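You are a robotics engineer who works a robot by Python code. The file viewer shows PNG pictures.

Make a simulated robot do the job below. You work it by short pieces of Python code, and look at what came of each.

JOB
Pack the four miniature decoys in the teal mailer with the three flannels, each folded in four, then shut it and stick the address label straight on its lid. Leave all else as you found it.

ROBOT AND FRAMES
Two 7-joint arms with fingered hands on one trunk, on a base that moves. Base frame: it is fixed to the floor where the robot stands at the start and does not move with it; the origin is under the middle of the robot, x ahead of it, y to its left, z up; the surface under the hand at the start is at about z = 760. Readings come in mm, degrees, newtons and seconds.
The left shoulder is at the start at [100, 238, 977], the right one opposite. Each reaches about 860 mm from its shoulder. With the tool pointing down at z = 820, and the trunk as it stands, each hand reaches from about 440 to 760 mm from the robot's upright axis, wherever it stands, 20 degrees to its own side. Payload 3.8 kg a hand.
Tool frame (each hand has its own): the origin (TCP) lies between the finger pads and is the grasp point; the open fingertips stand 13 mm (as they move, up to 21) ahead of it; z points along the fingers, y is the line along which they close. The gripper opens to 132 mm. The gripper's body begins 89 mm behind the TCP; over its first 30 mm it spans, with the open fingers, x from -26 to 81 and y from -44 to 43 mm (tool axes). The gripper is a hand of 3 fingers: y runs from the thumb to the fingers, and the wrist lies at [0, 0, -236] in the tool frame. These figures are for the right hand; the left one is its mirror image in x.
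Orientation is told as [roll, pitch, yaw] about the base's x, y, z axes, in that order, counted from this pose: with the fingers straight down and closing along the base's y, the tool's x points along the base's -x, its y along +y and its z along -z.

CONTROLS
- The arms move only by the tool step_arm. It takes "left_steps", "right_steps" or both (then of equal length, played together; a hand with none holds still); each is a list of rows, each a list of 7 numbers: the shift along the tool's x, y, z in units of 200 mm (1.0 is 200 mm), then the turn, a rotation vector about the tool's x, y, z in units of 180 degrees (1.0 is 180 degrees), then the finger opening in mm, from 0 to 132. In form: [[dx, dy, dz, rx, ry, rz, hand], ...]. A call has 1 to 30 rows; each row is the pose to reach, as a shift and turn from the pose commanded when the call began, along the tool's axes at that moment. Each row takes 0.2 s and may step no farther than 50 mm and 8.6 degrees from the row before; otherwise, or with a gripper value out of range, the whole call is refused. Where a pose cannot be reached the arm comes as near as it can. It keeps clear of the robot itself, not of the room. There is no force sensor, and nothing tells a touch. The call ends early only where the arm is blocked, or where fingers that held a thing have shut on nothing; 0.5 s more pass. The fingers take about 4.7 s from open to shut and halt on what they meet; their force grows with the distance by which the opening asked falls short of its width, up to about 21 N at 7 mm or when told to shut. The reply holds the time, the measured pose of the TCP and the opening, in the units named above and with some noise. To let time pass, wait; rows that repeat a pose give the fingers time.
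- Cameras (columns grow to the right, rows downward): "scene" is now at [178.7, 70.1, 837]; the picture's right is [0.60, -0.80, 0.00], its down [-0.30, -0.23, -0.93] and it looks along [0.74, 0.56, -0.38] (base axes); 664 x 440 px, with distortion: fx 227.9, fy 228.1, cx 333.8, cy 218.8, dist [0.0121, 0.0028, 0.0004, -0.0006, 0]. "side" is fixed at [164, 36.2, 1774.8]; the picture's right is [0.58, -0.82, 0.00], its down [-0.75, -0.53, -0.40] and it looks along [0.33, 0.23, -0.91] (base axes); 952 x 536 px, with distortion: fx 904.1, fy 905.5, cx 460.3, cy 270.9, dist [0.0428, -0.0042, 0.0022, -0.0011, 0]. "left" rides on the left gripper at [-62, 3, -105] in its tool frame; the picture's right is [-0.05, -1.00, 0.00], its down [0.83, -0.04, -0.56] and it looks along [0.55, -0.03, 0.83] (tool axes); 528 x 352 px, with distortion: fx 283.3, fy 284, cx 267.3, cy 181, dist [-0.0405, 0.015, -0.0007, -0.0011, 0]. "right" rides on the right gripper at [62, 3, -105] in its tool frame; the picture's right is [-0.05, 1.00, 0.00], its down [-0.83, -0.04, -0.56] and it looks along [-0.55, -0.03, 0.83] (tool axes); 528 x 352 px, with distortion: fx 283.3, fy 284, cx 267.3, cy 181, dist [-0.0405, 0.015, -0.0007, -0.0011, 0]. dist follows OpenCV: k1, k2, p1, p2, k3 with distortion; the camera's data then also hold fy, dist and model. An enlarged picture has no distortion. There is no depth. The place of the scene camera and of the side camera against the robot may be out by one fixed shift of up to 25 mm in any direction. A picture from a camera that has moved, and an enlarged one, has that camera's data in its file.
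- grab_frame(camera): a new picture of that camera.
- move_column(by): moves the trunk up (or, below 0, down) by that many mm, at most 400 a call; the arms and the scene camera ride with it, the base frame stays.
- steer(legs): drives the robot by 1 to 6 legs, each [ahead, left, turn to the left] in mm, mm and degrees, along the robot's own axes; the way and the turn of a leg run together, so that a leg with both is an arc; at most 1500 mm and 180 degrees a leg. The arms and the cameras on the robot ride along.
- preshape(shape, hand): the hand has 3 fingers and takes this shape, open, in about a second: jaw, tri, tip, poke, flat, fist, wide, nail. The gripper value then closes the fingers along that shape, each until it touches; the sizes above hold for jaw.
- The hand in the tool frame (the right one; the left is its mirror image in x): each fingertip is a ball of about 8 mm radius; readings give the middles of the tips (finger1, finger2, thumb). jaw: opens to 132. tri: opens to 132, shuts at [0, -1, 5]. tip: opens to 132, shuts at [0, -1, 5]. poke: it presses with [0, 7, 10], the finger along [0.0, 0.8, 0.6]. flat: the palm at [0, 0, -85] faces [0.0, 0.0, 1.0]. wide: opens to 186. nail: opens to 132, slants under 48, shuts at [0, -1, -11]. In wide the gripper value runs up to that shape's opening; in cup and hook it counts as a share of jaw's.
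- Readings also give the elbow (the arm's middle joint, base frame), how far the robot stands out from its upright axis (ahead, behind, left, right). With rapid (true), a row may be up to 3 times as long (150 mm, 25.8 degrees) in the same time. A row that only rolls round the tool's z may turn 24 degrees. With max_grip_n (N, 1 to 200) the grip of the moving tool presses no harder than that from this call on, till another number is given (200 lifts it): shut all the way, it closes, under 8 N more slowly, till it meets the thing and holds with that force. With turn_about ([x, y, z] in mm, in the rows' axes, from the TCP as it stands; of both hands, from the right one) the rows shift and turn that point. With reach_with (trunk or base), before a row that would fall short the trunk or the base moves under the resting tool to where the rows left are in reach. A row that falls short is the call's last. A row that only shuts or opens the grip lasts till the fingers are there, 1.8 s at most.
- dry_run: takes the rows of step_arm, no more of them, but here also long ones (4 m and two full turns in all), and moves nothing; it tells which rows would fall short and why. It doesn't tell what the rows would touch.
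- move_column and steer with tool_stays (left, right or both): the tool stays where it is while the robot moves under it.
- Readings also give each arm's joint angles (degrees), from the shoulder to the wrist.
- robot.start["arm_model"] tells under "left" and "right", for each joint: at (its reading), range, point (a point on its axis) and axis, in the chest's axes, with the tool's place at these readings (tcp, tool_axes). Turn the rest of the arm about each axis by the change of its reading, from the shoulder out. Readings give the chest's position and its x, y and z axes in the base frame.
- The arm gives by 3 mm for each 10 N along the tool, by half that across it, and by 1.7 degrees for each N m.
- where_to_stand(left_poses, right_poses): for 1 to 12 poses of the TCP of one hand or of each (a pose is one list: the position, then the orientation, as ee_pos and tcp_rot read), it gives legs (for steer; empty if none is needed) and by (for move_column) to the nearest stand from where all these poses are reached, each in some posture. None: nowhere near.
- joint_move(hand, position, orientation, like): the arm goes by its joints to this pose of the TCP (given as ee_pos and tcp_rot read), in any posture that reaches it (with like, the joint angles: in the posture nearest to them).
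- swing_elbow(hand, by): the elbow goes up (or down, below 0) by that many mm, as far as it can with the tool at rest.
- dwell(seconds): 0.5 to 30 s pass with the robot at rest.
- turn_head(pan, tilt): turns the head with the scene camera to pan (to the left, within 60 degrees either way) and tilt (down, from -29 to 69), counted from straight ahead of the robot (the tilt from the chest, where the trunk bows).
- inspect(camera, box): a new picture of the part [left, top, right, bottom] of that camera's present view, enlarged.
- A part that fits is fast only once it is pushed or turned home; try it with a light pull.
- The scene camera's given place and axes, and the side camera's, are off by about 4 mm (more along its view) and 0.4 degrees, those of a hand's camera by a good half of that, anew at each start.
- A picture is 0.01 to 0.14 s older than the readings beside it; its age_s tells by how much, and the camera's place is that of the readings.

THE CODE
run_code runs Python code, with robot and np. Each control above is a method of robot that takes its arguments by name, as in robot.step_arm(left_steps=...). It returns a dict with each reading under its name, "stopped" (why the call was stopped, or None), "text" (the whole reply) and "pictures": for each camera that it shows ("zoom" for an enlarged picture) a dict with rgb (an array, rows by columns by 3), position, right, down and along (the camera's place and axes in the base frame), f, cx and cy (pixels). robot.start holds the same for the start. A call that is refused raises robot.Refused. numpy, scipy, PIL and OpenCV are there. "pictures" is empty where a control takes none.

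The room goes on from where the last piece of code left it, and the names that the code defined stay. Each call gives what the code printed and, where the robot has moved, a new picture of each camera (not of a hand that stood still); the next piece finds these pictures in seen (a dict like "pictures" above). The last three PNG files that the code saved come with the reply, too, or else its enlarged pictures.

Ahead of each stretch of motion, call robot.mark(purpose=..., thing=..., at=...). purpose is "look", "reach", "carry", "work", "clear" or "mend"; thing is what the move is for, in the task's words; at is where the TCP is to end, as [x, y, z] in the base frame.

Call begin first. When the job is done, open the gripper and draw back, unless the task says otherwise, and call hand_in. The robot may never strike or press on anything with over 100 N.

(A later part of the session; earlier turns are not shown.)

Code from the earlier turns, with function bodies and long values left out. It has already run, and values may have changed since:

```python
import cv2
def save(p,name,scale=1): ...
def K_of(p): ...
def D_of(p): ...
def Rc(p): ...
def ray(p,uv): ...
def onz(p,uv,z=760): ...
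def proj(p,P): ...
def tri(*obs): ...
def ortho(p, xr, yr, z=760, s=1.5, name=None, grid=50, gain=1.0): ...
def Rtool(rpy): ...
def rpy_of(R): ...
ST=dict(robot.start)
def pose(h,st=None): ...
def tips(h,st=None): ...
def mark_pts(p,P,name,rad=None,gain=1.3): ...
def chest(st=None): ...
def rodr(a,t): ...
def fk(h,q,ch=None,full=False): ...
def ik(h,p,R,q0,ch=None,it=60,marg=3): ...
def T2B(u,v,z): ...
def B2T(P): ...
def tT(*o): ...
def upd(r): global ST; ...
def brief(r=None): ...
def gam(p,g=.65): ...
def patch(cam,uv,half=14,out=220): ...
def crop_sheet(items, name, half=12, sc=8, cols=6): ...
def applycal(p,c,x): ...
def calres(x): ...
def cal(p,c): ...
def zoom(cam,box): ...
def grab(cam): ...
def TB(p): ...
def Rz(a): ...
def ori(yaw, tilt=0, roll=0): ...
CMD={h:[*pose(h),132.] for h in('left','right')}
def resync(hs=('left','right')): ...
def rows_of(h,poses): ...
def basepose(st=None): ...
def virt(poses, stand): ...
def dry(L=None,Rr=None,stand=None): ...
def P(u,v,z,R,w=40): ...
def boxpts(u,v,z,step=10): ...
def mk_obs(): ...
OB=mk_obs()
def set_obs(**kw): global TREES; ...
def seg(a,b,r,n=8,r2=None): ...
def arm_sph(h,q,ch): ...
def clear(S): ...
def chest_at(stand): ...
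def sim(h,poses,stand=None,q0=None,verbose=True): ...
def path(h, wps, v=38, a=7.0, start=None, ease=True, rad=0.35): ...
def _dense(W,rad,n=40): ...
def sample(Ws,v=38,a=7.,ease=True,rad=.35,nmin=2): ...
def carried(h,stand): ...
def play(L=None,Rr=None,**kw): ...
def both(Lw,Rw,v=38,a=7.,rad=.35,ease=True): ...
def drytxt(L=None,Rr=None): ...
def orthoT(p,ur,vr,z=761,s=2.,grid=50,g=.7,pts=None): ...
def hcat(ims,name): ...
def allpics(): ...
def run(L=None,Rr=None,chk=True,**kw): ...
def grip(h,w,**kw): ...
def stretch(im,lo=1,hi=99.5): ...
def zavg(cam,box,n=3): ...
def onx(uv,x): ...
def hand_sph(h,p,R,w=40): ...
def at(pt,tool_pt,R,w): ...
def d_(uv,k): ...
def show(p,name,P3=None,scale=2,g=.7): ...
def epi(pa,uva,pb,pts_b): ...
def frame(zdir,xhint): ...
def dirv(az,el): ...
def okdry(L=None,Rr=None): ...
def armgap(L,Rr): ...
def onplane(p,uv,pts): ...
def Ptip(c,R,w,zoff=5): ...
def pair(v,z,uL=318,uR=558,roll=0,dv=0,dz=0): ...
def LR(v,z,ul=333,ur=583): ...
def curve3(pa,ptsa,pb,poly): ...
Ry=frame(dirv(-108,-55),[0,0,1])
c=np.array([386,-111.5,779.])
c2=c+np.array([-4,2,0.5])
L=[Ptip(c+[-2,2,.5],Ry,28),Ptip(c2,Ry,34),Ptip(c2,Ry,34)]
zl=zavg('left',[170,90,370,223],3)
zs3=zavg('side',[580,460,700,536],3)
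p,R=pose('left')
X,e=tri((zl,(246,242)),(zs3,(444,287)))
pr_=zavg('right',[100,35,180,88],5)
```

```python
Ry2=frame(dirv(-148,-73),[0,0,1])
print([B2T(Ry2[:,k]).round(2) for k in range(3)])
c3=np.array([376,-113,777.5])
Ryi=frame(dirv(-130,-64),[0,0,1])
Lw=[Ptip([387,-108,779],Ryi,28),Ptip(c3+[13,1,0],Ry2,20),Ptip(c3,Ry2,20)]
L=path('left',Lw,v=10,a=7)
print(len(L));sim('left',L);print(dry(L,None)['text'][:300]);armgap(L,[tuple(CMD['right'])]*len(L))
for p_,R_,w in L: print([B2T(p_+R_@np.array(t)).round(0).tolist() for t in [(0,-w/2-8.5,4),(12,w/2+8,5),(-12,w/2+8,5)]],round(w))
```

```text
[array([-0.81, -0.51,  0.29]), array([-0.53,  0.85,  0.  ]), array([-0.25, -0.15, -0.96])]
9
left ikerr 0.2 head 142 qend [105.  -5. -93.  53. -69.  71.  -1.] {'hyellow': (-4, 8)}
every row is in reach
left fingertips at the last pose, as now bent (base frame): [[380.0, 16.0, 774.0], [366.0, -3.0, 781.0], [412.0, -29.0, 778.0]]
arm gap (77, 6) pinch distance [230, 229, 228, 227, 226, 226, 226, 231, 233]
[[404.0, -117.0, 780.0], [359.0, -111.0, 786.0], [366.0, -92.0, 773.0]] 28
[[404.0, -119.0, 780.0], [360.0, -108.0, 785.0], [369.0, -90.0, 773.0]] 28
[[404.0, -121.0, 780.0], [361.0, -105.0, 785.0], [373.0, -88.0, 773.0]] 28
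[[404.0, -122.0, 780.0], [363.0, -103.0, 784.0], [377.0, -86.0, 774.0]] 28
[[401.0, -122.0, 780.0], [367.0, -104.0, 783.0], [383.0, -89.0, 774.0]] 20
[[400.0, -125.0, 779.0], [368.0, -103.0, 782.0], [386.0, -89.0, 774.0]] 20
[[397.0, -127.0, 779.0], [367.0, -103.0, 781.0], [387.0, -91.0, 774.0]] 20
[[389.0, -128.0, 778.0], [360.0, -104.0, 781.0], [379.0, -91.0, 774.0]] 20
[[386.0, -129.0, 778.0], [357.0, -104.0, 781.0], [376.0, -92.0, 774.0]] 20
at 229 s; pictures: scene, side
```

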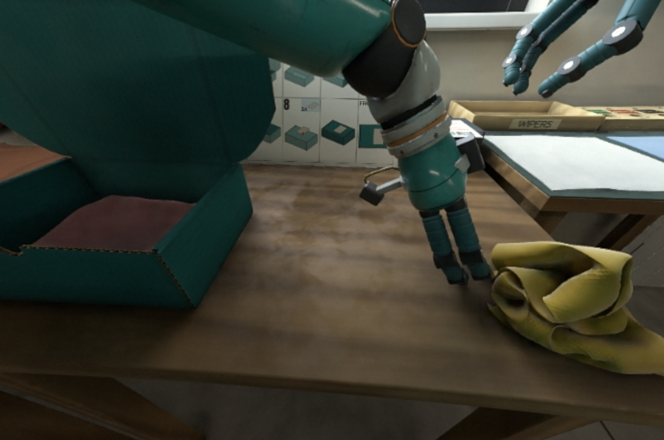

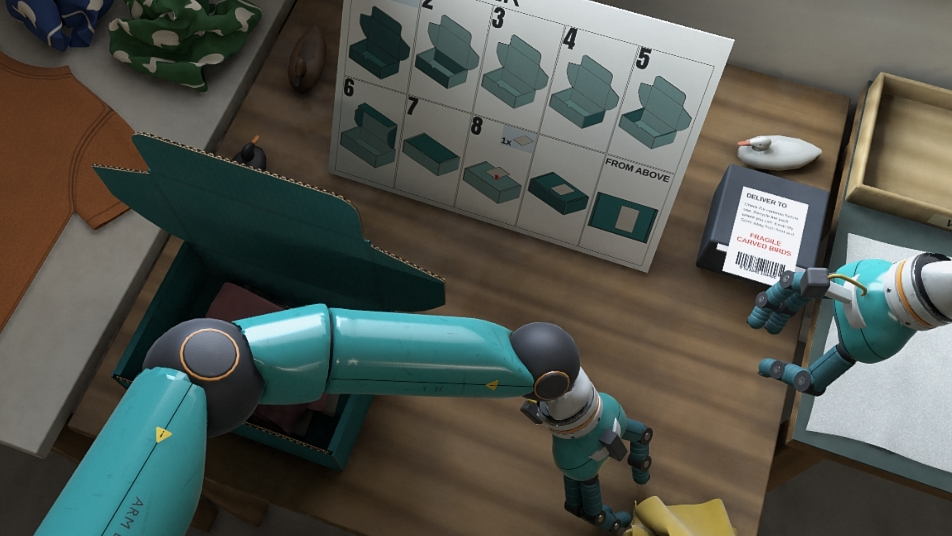

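```python
robot.mark(purpose='reach',thing='yellow flannel corner',at=TB(c3).round().tolist())
r=play(L,None)
zl=zavg('left',[170,90,370,223],3);zs3=zavg('side',[580,460,700,536],3)
hcat([cv2.resize(np.array(gam(zl,.7)),None,fx=2,fy=2,interpolation=cv2.INTER_CUBIC)],'a.png');hcat([gam(zs3,.7)],'b.png')
```

```text
left at [ 377.8 -112.1  782.1] err [ 0.5  0.1 -0.2] ang 0.4 w 20.2 q [105, -6, -93, 53, -69, 71, -1] elb [ 282.  162. 1102.]
at 231 s; pictures: scene, left, side, a.png, b.png
```

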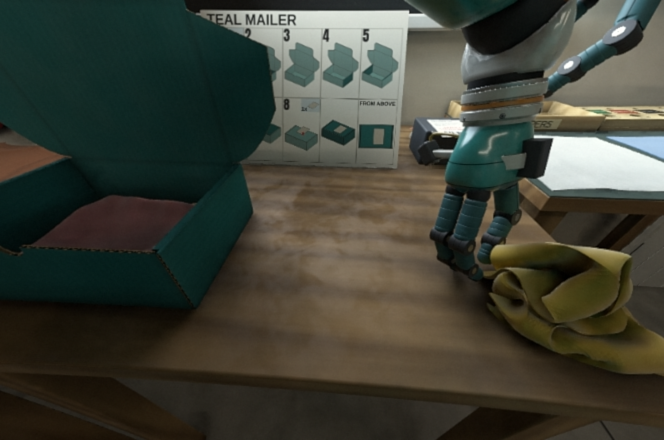

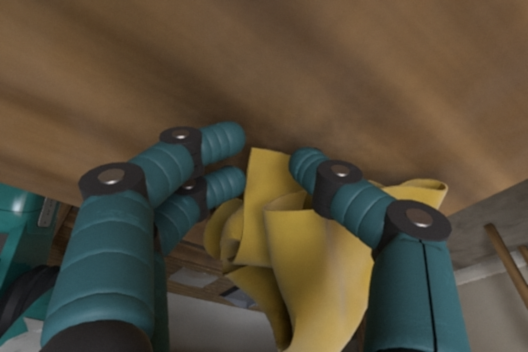

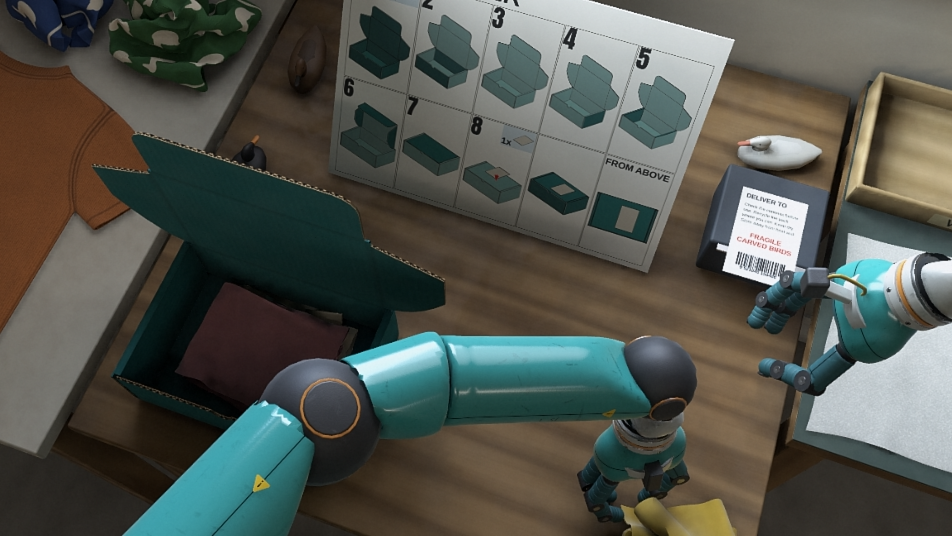

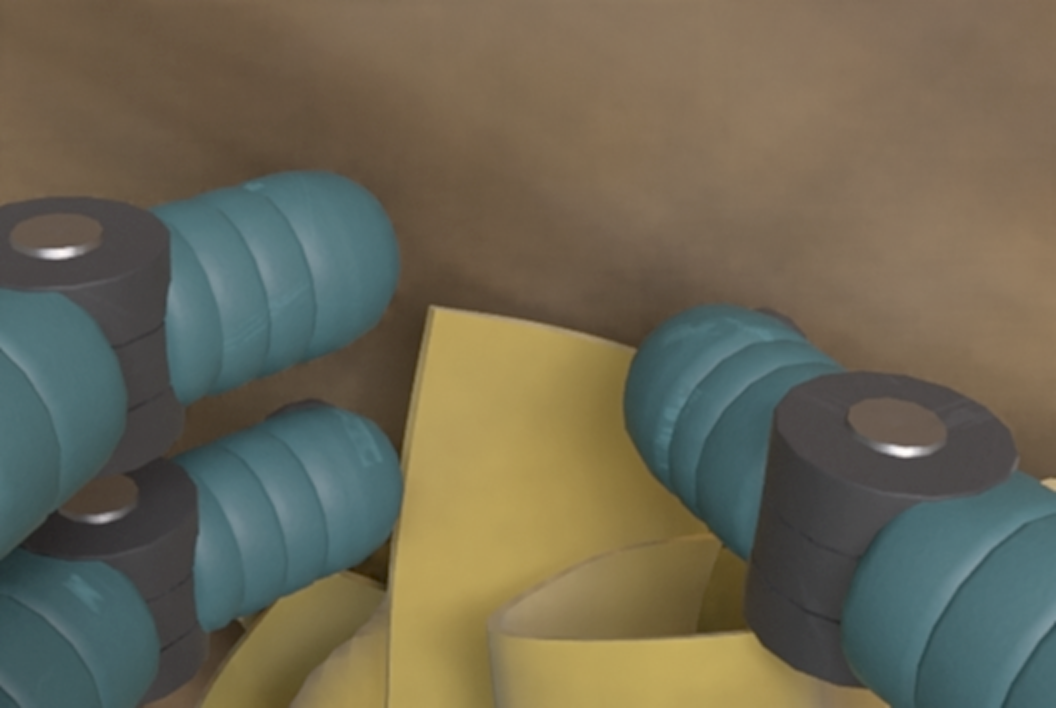

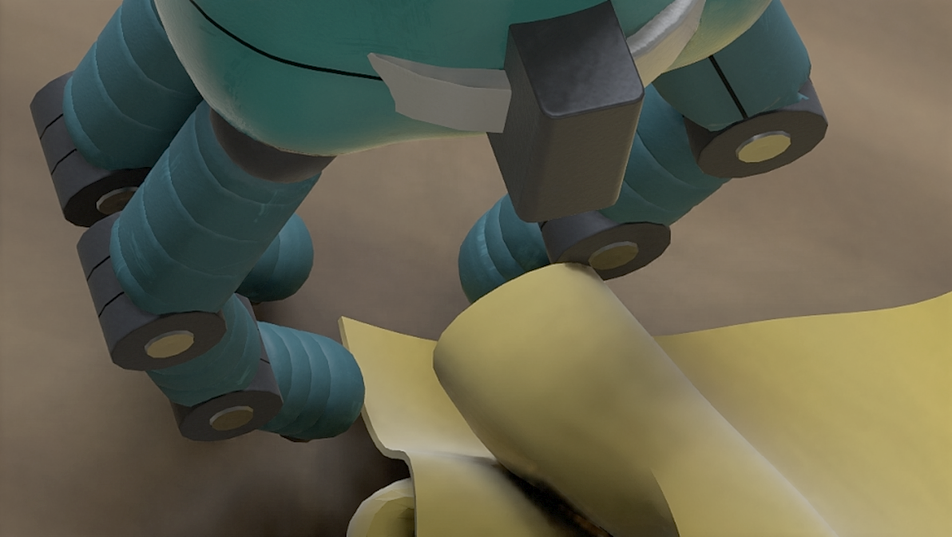

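```python
p,R=pose('left')
X,e=tri((zl,(216,154)),(zs3,(342,318)));print('tip',B2T(X).round(1),e,'tool',(R.T@(X-p)).round(1))
zc=zavg('scene',[445,235,535,305],4);hcat([cv2.resize(np.array(gam(zc,.5)),None,fx=1.5,fy=1.5,interpolation=cv2.INTER_CUBIC)],'a.png')
for q,e in curve3(zl,[(208,195),(202,235),(197,270),(195,300)],zs3,[(342,318),(352,370),(366,420),(380,450),(408,462),(415,490),(418,536)]): print(q,e,(R.T@(TB(q)-p)).round(1))
print([B2T(t).round(1) for t in tips('left')],ST['left_fingertips'])
```

```text
tip [ 375.4 -104.2  771.3] [1.1, 1.1] tool [-5.2  7.9  9.7]
[361.8, -112.0, 767.0] 0.3 [ 8.6  8.5 18.4]
[358.0, -113.4, 774.0] 1.0 [14.4  9.3 12.8]
[356.0, -114.1, 781.0] 0.7 [18.4  9.8  6.7]
[354.9, -114.9, 787.0] 0.3 [21.4  9.7  1.3]
[array([377.3, -91.7, 773.9]), array([ 358.1, -104.8,  781. ]), array([ 387.3, -129.3,  778. ])] [[-12.3, 17.5, 4.9], [11.9, 16.6, 4.8], [-0.2, -19.7, 4.2]]
at 231 s; pictures: a.png
```

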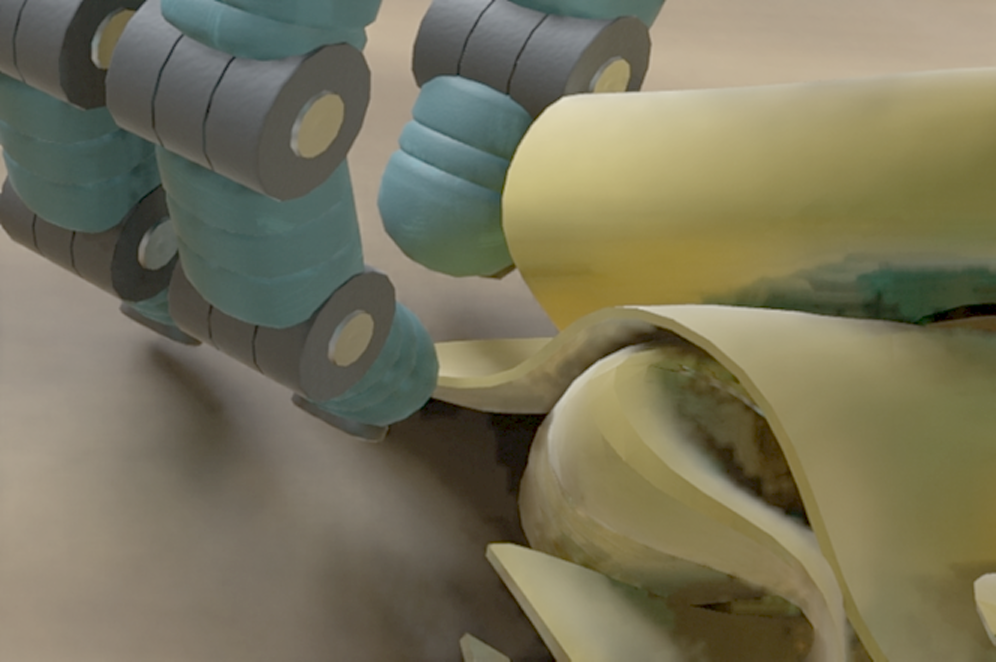

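```python
for z in (763,766,770): print(z,[B2T(onz(zl,uv,z)).round(0).tolist() for uv in [(216,154),(265,160),(318,174),(360,270),(250,315)]],[B2T(onz(zs3,uv,z)).round(0).tolist() for uv in [(342,318),(390,333),(437,342)]])
Ry3=frame([0.0,0,-1],dirv(-145,0)) if False else ori(35)
print([B2T(Ry3[:,k]).round(2) for k in range(3)])
```

```text
763 [[369.0, -109.0, 763.0], [373.0, -118.0, 763.0], [376.0, -128.0, 763.0], [357.0, -156.0, 763.0], [327.0, -146.0, 763.0]] [[377.0, -104.0, 763.0], [377.0, -112.0, 763.0], [378.0, -119.0, 763.0]]
766 [[371.0, -108.0, 766.0], [375.0, -116.0, 766.0], [378.0, -126.0, 766.0], [360.0, -153.0, 766.0], [331.0, -143.0, 766.0]] [[376.0, -104.0, 766.0], [377.0, -111.0, 766.0], [378.0, -118.0, 766.0]]
770 [[375.0, -106.0, 770.0], [378.0, -114.0, 770.0], [381.0, -124.0, 770.0], [364.0, -149.0, 770.0], [336.0, -140.0, 770.0]] [[375.0, -103.0, 770.0], [376.0, -111.0, 770.0], [377.0, -118.0, 770.0]]
[array([-0.82, -0.57,  0.  ]), array([-0.57,  0.82,  0.  ]), array([ 0.,  0., -1.])]
at 231 s; pictures: none, as the robot has not moved
```

```python
c4=np.array([375,-120,795.])
robot.mark(purpose='reach',thing='yellow flannel edge',at=TB(c4).round().tolist())
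L=path('left',[Ptip([377,-114,789],Ry2,20),Ptip(c4,Ry2,20)],v=10)
r=play(L,None)
zl=zavg('left',[170,90,370,223],2)
grip('left',0)
zl2=zavg('left',[170,90,370,223],2)
hcat([gam(zl,.7),gam(zl2,.7)],'a.png')
```

```text
left at [ 376.8 -119.6  799.9] err [ 0.5 -0.4  0.1] ang 0.3 w 20.3 q [107, -6, -91, 53, -68, 72, 0] elb [ 283.  158. 1112.]
left grip 0.0 [[-11.3, 2.9, 5.4], [12.8, 1.6, 5.2], [-0.7, -0.2, 2.9]] err [ 0.5 -0.2 -0.1] t 234.1 None
at 234 s; pictures: scene, left, side, a.png
```

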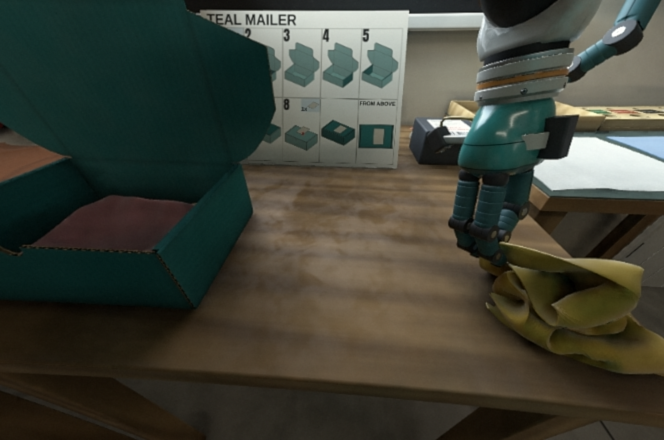

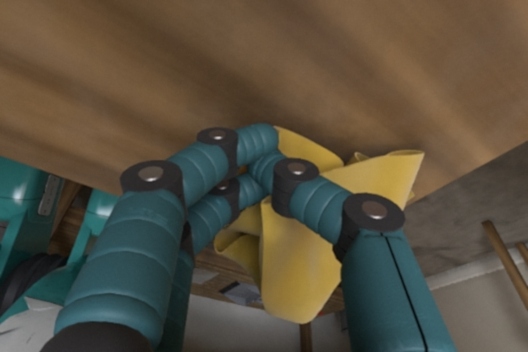

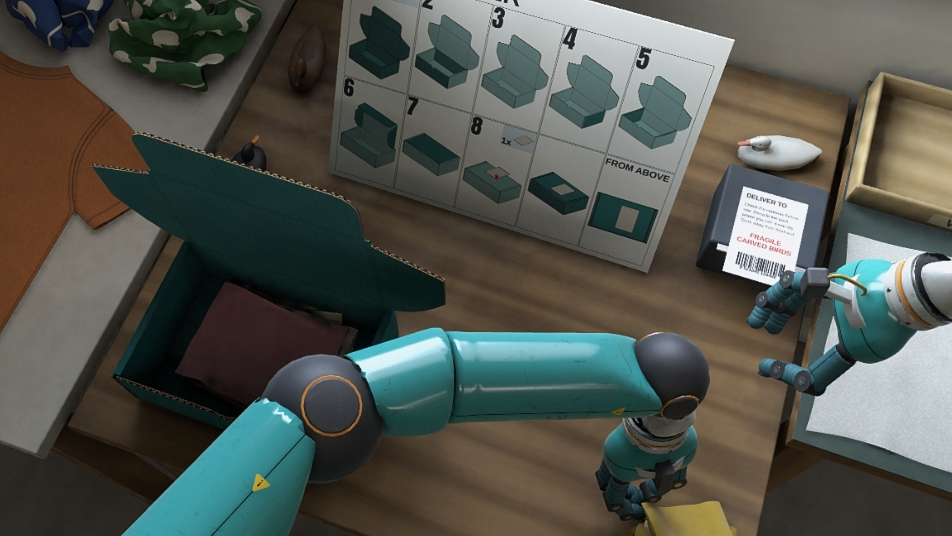

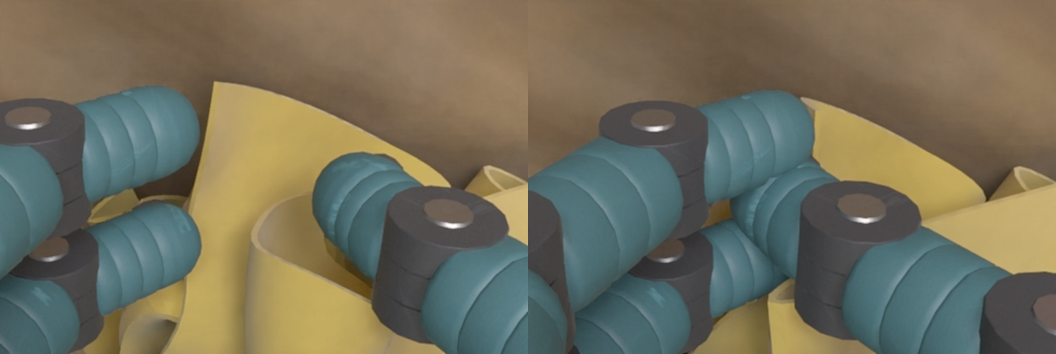

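```python
zs3=zavg('side',[590,470,710,536],3);zc=zavg('scene',[450,220,550,300],4);zl=zavg('left',[190,110,370,260],3)
hcat([gam(zs3,.7)],'a.png');hcat([cv2.resize(np.array(gam(zc,.5)),None,fx=1.5,fy=1.5,interpolation=cv2.INTER_CUBIC)],'b.png');hcat([cv2.resize(np.array(gam(zl,.7)),None,fx=2,fy=2,interpolation=cv2.INTER_CUBIC)],'c.png')
```

```text
at 234 s; pictures: a.png, b.png, c.png
```

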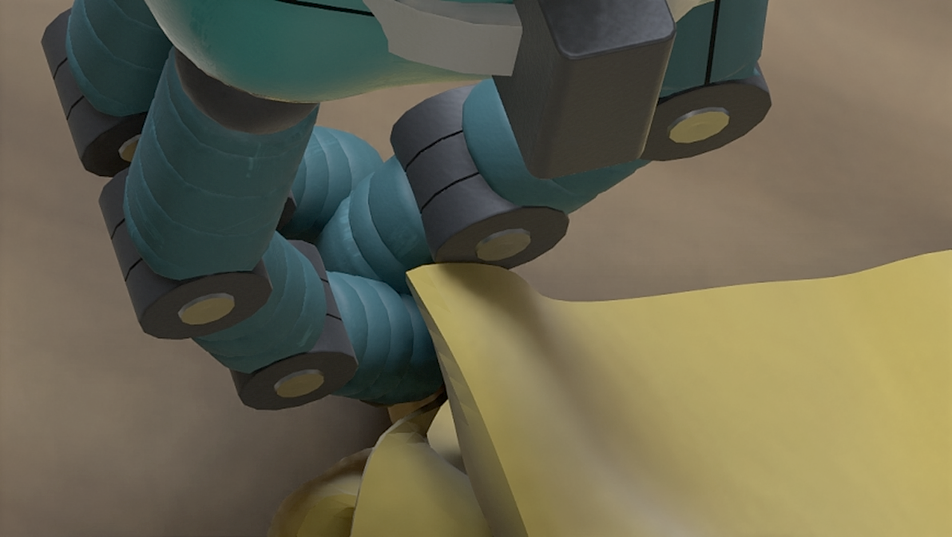

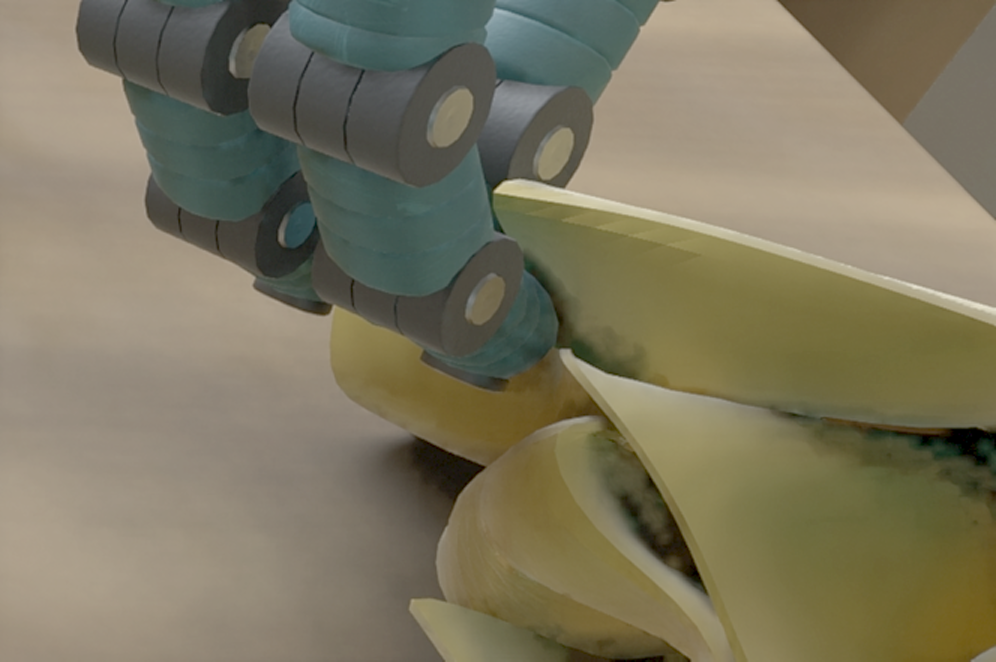

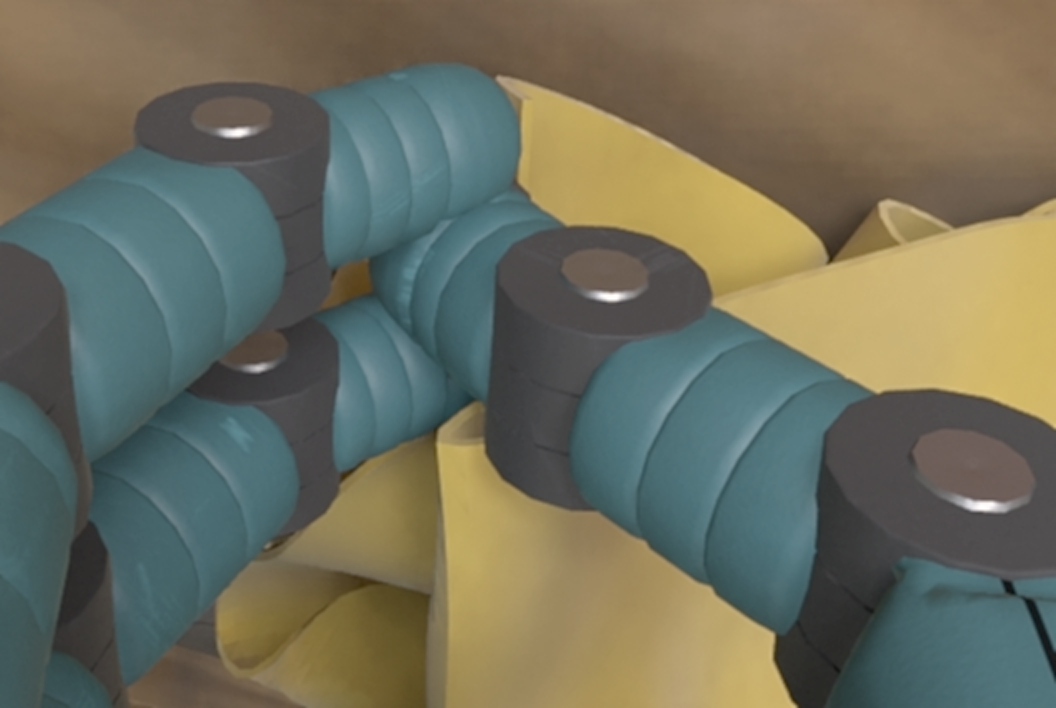

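```python
p,R=pose('left')
for q,e in curve3(zl,[(261,51),(250,40),(280,46),(320,62),(380,100),(412,127)],zc,np.array([(335,280),(333,310),(331,380),(345,405),(410,432),(480,465),(560,505)])/1.5): print(q,e,(R.T@(TB(q)-p)).round(1))
print(curve3(zl,[(261,51),(260,80)],zc,np.array([(333,305),(450,320),(565,350)])/1.5))
print('roll tip',tT((zl,(221,217)),(zs3,(408,271)),(zc,(497/1.5,188/1.5))))
print('A edge peak',tT((zs3,(442,398)),(zc,(562/1.5,350/1.5))))
print([B2T(t).round(1) for t in tips('left')])
```

```text
[373.6, -129.1, 765.0] 0.1 [-2.6 -6.6 35.4]
[375.4, -124.7, 766.0] 0.3 [-6.  -3.8 33.4]
[375.0, -133.7, 761.5] 0.8 [ -2.4 -11.2  39.2]
[373.0, -148.4, 755.5] 0.5 [  5.  -22.6  47.6]
[377.6, -163.4, 764.0] 85.0 [ 11.3 -37.8  40.6]
[381.0, -169.4, 772.5] 138.9 [ 14.1 -44.6  32.6]
[([384.1, -121.1, 780.5], np.float64(0.4)), ([380.3, -123.7, 784.0], np.float64(0.8))]
roll tip (array([ 375., -118.,  815.]), [2.1, 0.2, 2.0])
A edge peak (array([ 365., -129.,  795.]), [0.4, 0.4])
[array([ 383. , -112.1,  791.3]), array([ 364.2, -125.4,  798.4]), array([ 376.7, -119.7,  796.7])]
at 234 s; pictures: none, as the robot has not moved
```

```python
yv=B2T(Ry2[:,1])
c5=np.array([377,-119,795.])-14*yv
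L=[Ptip(c4-6*yv,Ry2,6),Ptip(c4-10*yv+[1,0,0],Ry2,12),Ptip(c5+[0,0,-1],Ry2,18),Ptip(c5+[0,0,-8],Ry2,18),Ptip(c5+[0,0,-16],Ry2,18)]
robot.mark(purpose='reach',thing='yellow flannel corner',at=TB(c5+[0,0,-16]).round().tolist())
r=play(L,None)
zs3=zavg('side',[590,470,710,536],3);zc=zavg('scene',[450,220,550,300],4);zl=zavg('left',[170,90,370,223],3)
hcat([gam(zs3,.7)],'a.png');hcat([cv2.resize(np.array(gam(zc,.5)),None,fx=1.5,fy=1.5,interpolation=cv2.INTER_CUBIC)],'b.png');hcat([cv2.resize(np.array(gam(zl,.7)),None,fx=2,fy=2,interpolation=cv2.INTER_CUBIC)],'c.png')
```

```text
left at [ 385.8 -130.5  783.4] err [ 0.1 -0.4 -0.4] ang 0.3 w 17.6 q [105, -11, -92, 43, -68, 73, -4] elb [ 272.  134. 1097.]
at 236 s; pictures: scene, left, side, a.png, b.png, c.png
```

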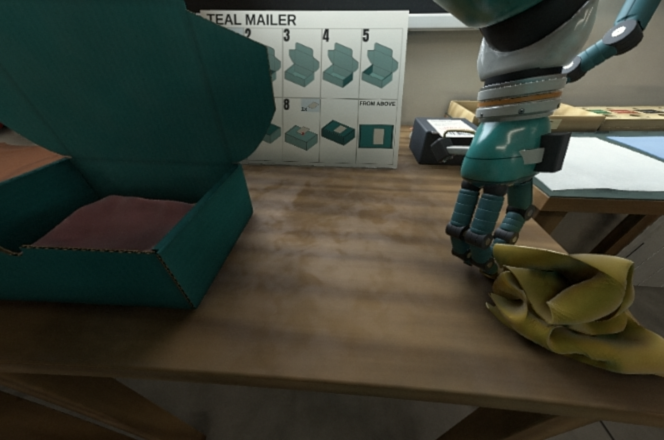

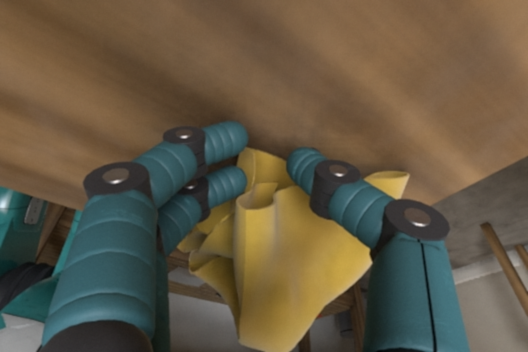

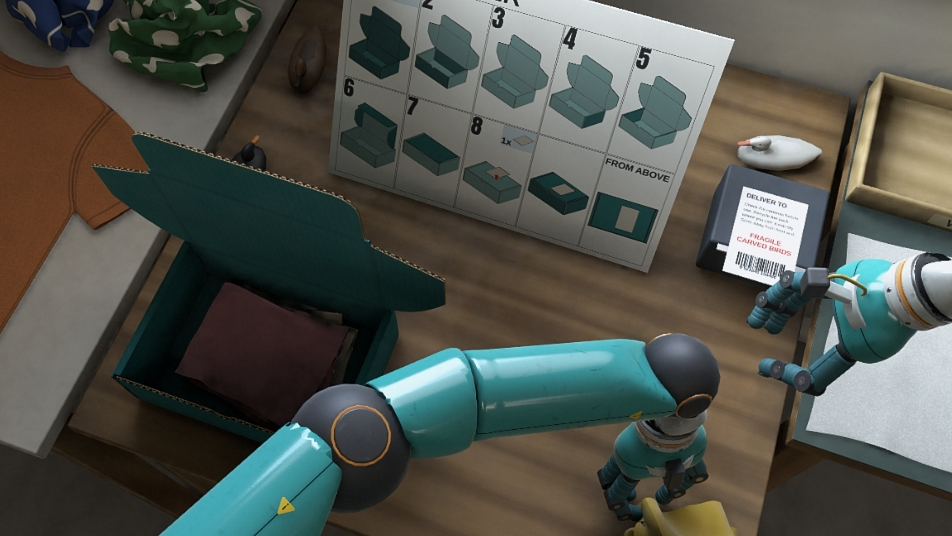

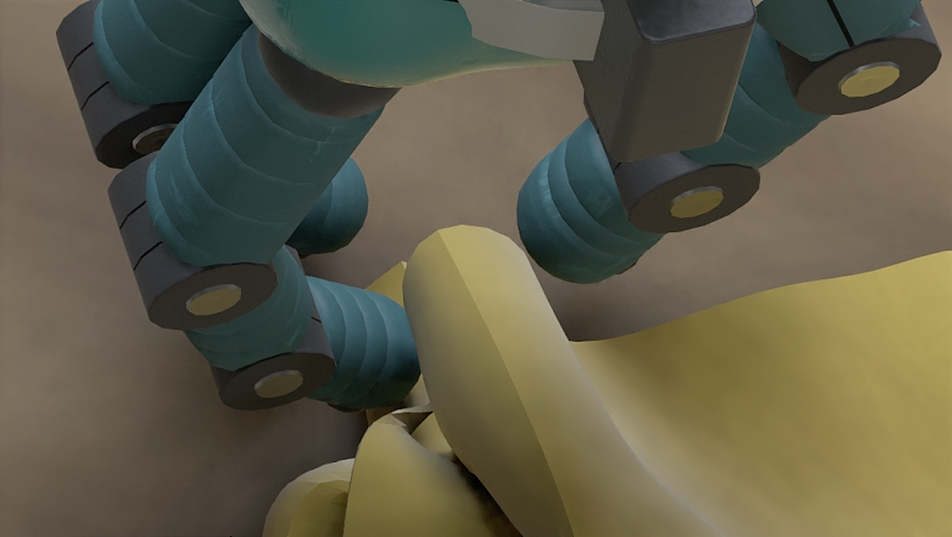

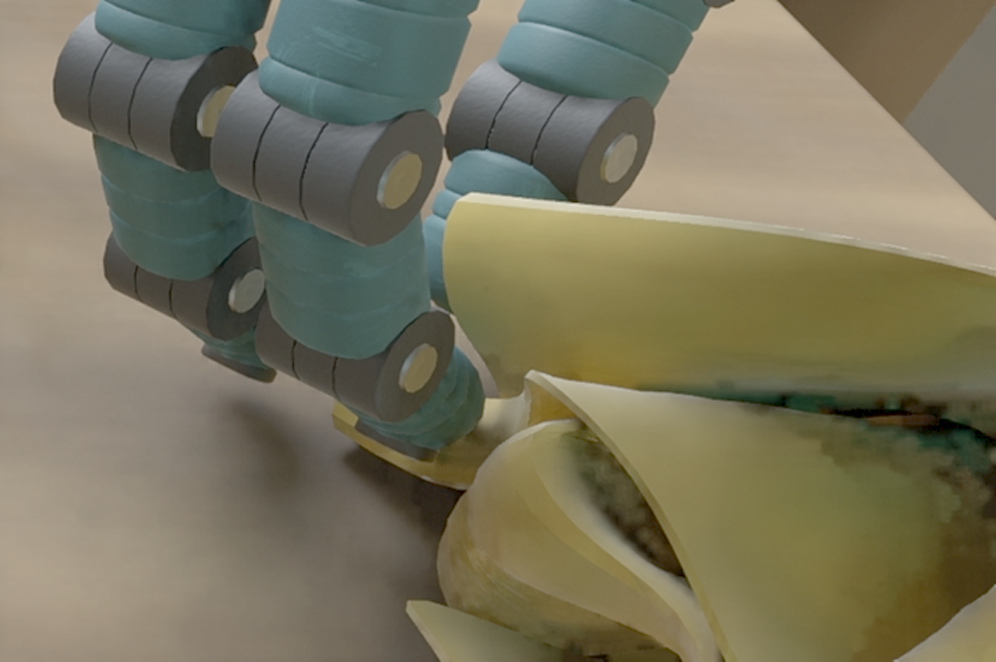

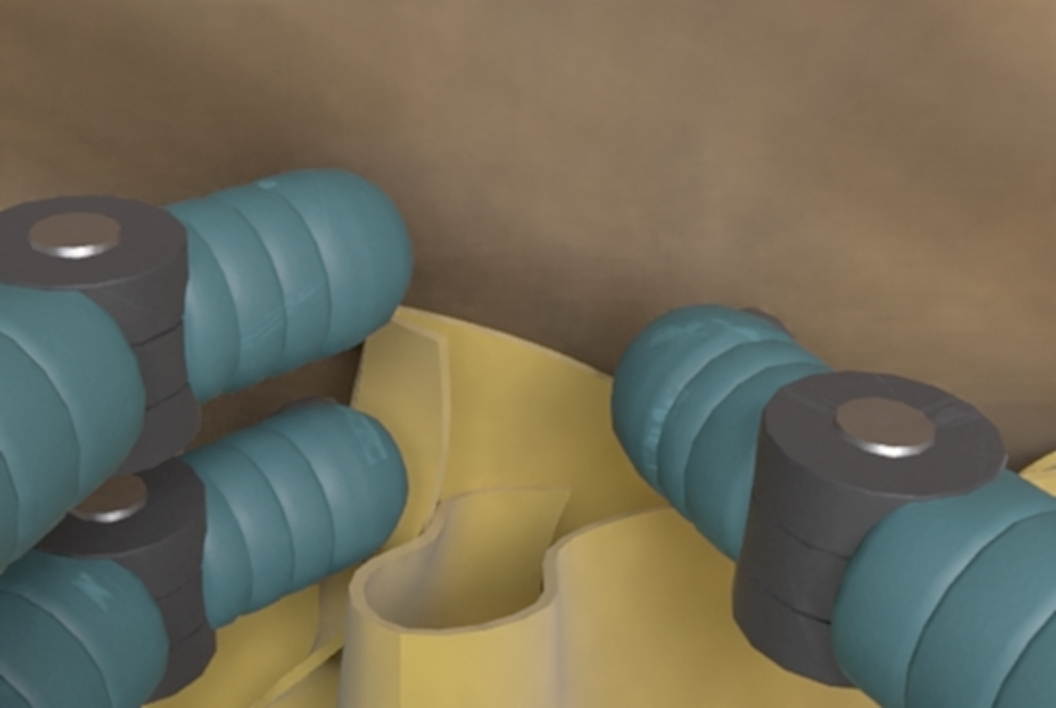

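```python
print('apex',tT((zl,(200,316)),(zs3,(440,229)),(zc,(470/1.5,194/1.5))))
print('ridge line',curve3(zs3,[(465,300),(500,380),(540,480)],zc,np.array([(470,194),(600,205),(800,232),(996,275)])/1.5))
print('left wall edge',curve3(zl,[(180,303),(180,285),(200,275),(216,266)],zc,np.array([(470,194),(450,212),(443,260),(455,320),(485,365),(500,398)])/1.5))
yr=zavg('right',[90,30,190,97],5);hcat([cv2.resize(np.array(gam(yr,.8)),None,fx=2,fy=2,interpolation=cv2.INTER_CUBIC)],'a.png')
print('right edge',curve3(zl,[(240,312),(272,298),(275,277),(300,262),(330,255)],zs3,[(440,229),(470,225),(505,235),(530,260),(570,340),(610,338),(700,310)]))
for z in (775,780,785,790): print(z,B2T(onz(zl,(284,245),z)).round(0))
```

```text
apex (array([ 383., -122.,  806.]), [1.6, 0.4, 1.4])
ridge line [([374.3, -126.0, 812.0], np.float64(0.8)), ([364.4, -131.9, 820.0], np.float64(0.9)), ([352.4, -138.8, 828.0], np.float64(0.8))]
left wall edge [([382.2, -120.1, 805.0], np.float64(1.2)), ([383.0, -119.4, 802.5], np.float64(2.0)), ([385.1, -121.4, 801.0], np.float64(1.5)), ([386.7, -123.2, 799.5], np.float64(0.0))]
right edge [([385.5, -128.6, 805.0], np.float64(1.3)), ([384.4, -135.3, 799.0], np.float64(0.7)), ([386.0, -134.7, 796.0], np.float64(0.4)), ([380.4, -144.3, 785.0], np.float64(1.9)), ([382.9, -149.5, 782.5], np.float64(0.7))]
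775 [ 373. -146.  775.]
780 [ 378. -143.  780.]
785 [ 383. -139.  785.]
790 [ 388. -135.  790.]
at 236 s; pictures: a.png
```

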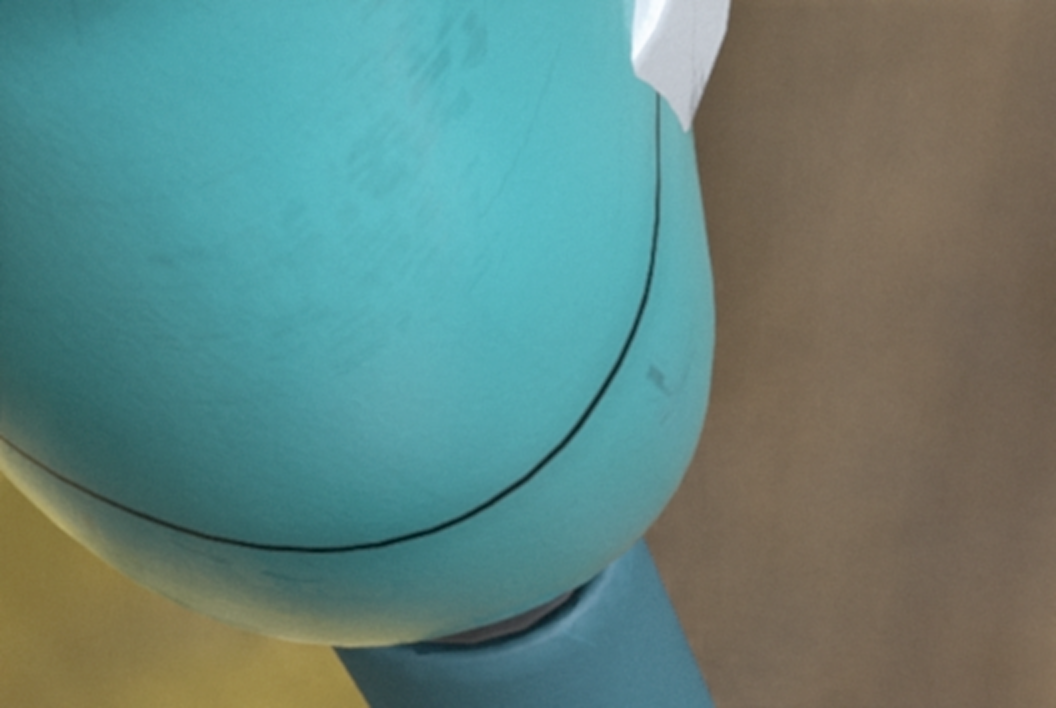

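```python
c6=np.array([367,-133,802.])
robot.mark(purpose='reach',thing='yellow flannel (ridge near a corner)',at=TB(c6).round().tolist())
L=[Ptip([384,-128,780],Ry2,24),Ptip([385,-125,784],Ry2,30),Ptip([385,-124,794],Ry2,30),Ptip([380,-126,804],Ry2,30),Ptip([372,-130,805],Ry2,30),Ptip(c6,Ry2,30)]
print(dry(L,None)['text'][:60]);armgap(L,[tuple(CMD['right'])]*len(L))
r=play(L,None)
zl=zavg('left',[170,90,370,223],3);zc=zavg('scene',[450,200,570,300],3)
hcat([cv2.resize(np.array(gam(zc,.5)),None,fx=1.5,fy=1.5,interpolation=cv2.INTER_CUBIC)],'b.png');hcat([cv2.resize(np.array(gam(zl,.7)),None,fx=2,fy=2,interpolation=cv2.INTER_CUBIC)],'c.png')
```

```text
every row is in reach
left fingertips at the last pose, as n
arm gap (67, 0) pinch distance [222, 219, 213, 209, 214, 219]
left at [ 368.2 -132.2  806. ] err [-0.   0.  -0.8] ang 0.4 w 30.1 q [108, -7, -91, 54, -68, 72, 2] elb [ 281.  152. 1116.]
at 237 s; pictures: scene, left, side, b.png, c.png
```

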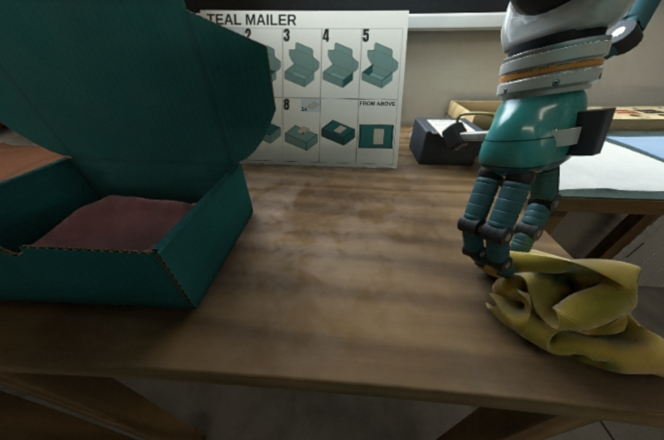

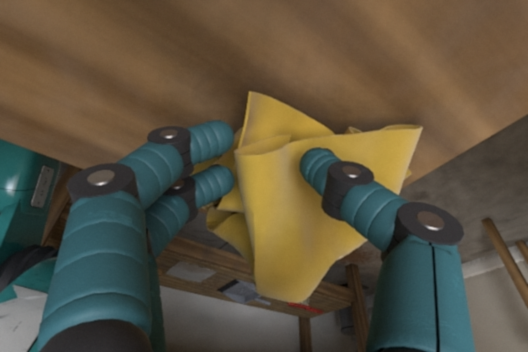

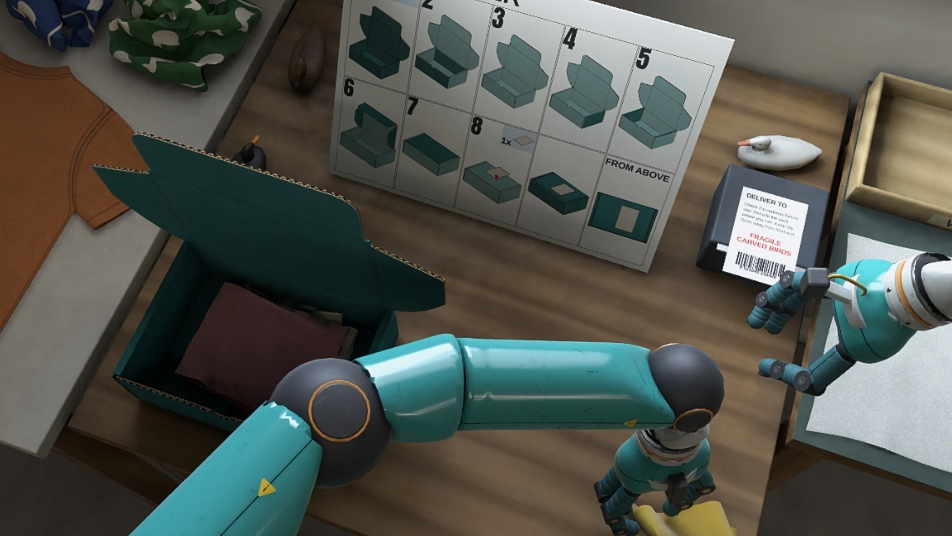

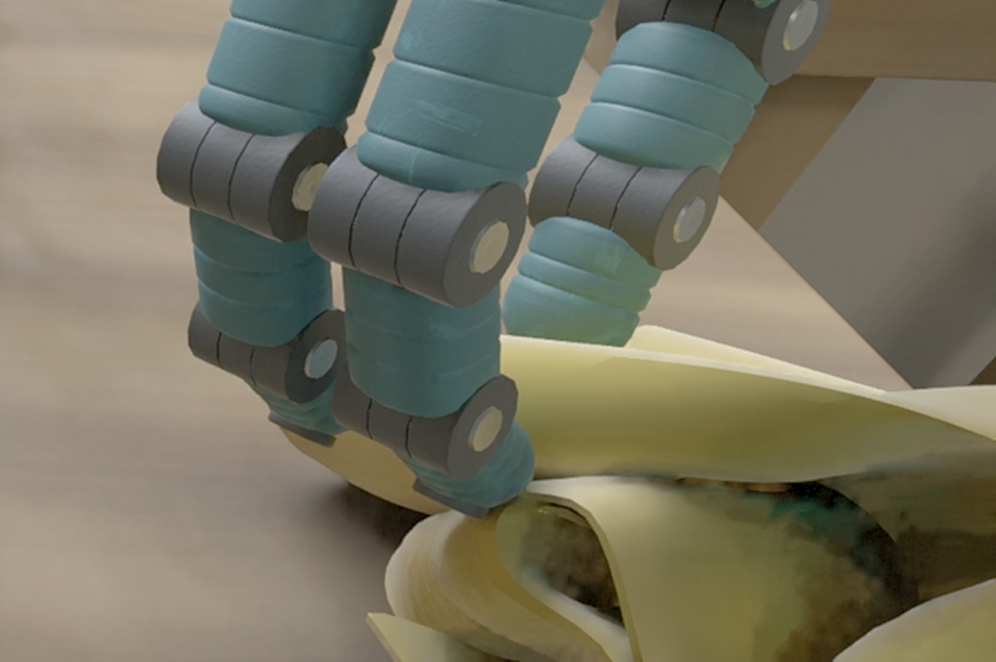

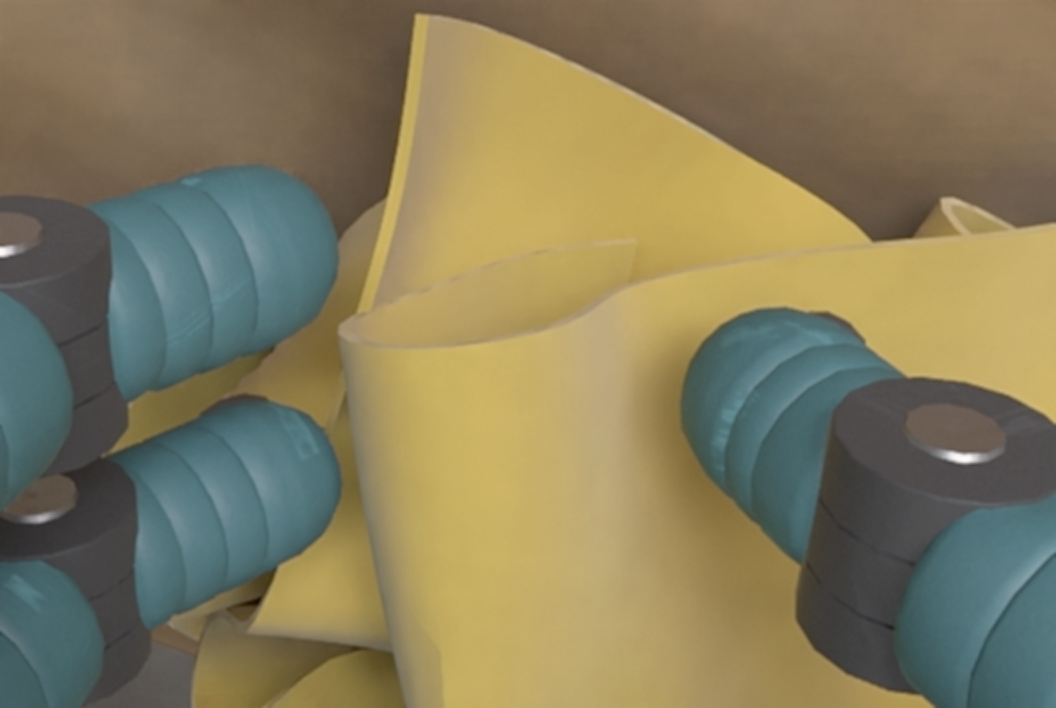

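```python
c7=c6+[0,0,-2]+3*yv
L=[Ptip(c6+[0,0,-2]+1.5*yv,Ry2,24),Ptip(c7,Ry2,18)]
play(L,None)
grip('left',0)
zl=zavg('left',[170,90,370,223],3)
hcat([cv2.resize(np.array(gam(zl,.7)),None,fx=2,fy=2,interpolation=cv2.INTER_CUBIC)],'c.png')
```

```text
left at [ 367.1 -129.8  804.2] err [ 0.5 -0.2 -0.6] ang 0.3 w 19.5 q [107, -6, -91, 55, -68, 72, 3] elb [ 281.  154. 1115.]
left grip 7.8 [[-12.0, 3.3, 1.3], [12.6, 8.9, 3.2], [-0.5, -3.9, -1.8]] err [ 0.6 -0.1 -0.4] t 239.0 None
at 239 s; pictures: scene, left, side, c.png
```

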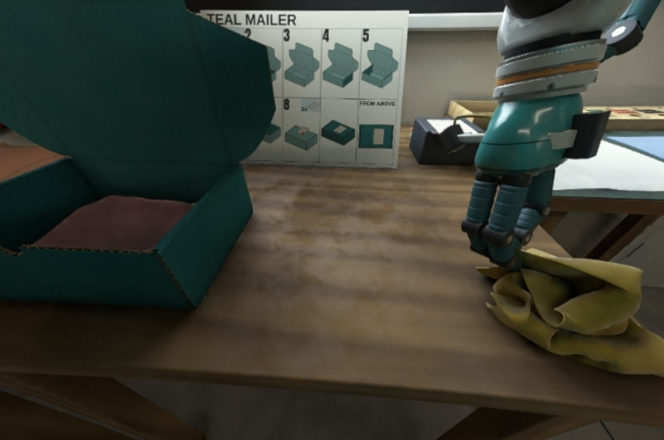

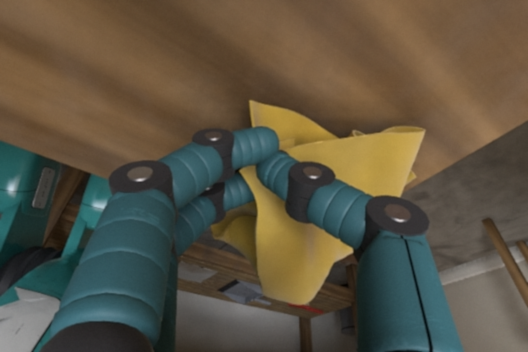

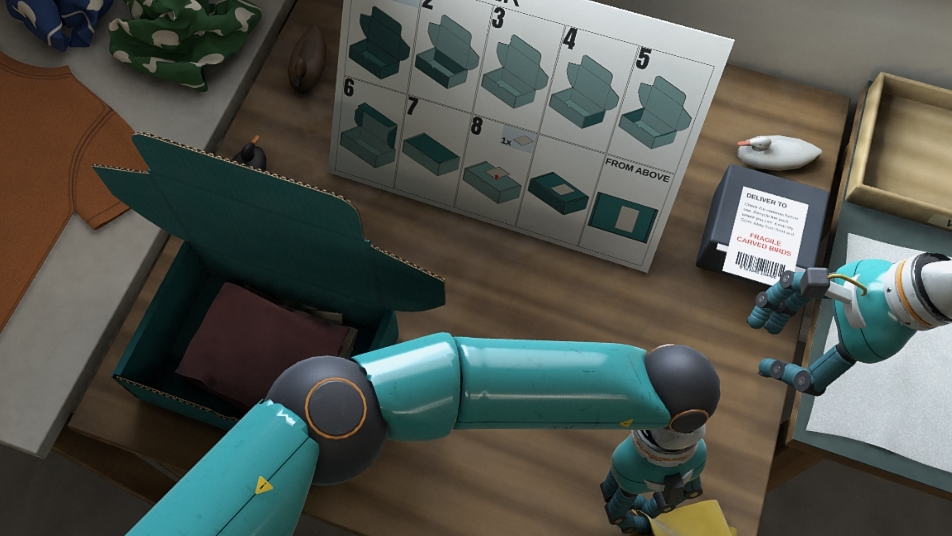

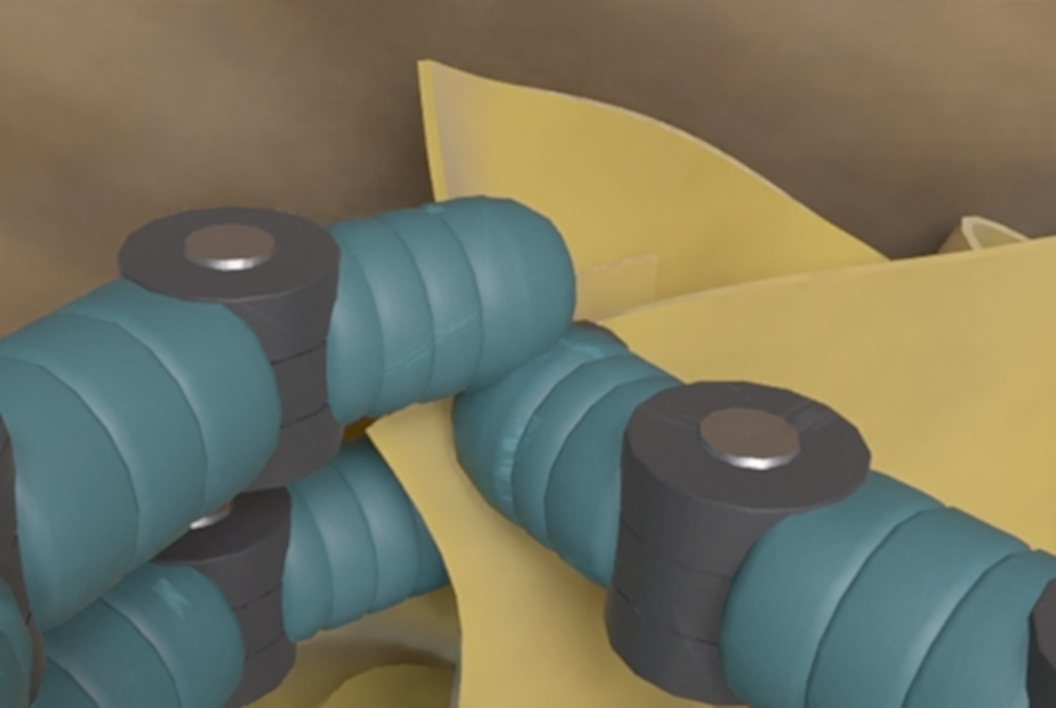

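```python
robot.mark(purpose='carry',thing='yellow flannel (lift to shake out)',at=TB([410,20,1165]).round().tolist())
OB.pop('yellow',None)
Lw=[P(368,-120,850,Ry2,0),P(378,-60,960,ori(55,0,0),0),P(400,5,1090,ori(80),0),P(410,20,1165,ori(90),0)]
L=path('left',Lw,v=36)
armgap(L,[tuple(CMD['right'])]*len(L))
r=run(L,None)
```

```text
arm gap (80, 0) pinch distance [211, 197, 190, 189, 192, 201, 214, 231, 252, 274, 298, 317, 326]
left ikerr 0.3 head 158 qend [143.  26. -85.  70. -53.  95.  58.] {'hyellow': (-1, 1)}
left at [ 409.1   20.  1165.2] err [-0.9 -0.   0.2] ang 0.2 w 2.6 q [144, 26, -86, 70, -52, 95, 58] elb [ 232.  256. 1361.]
at 242 s; pictures: scene, left, side
```

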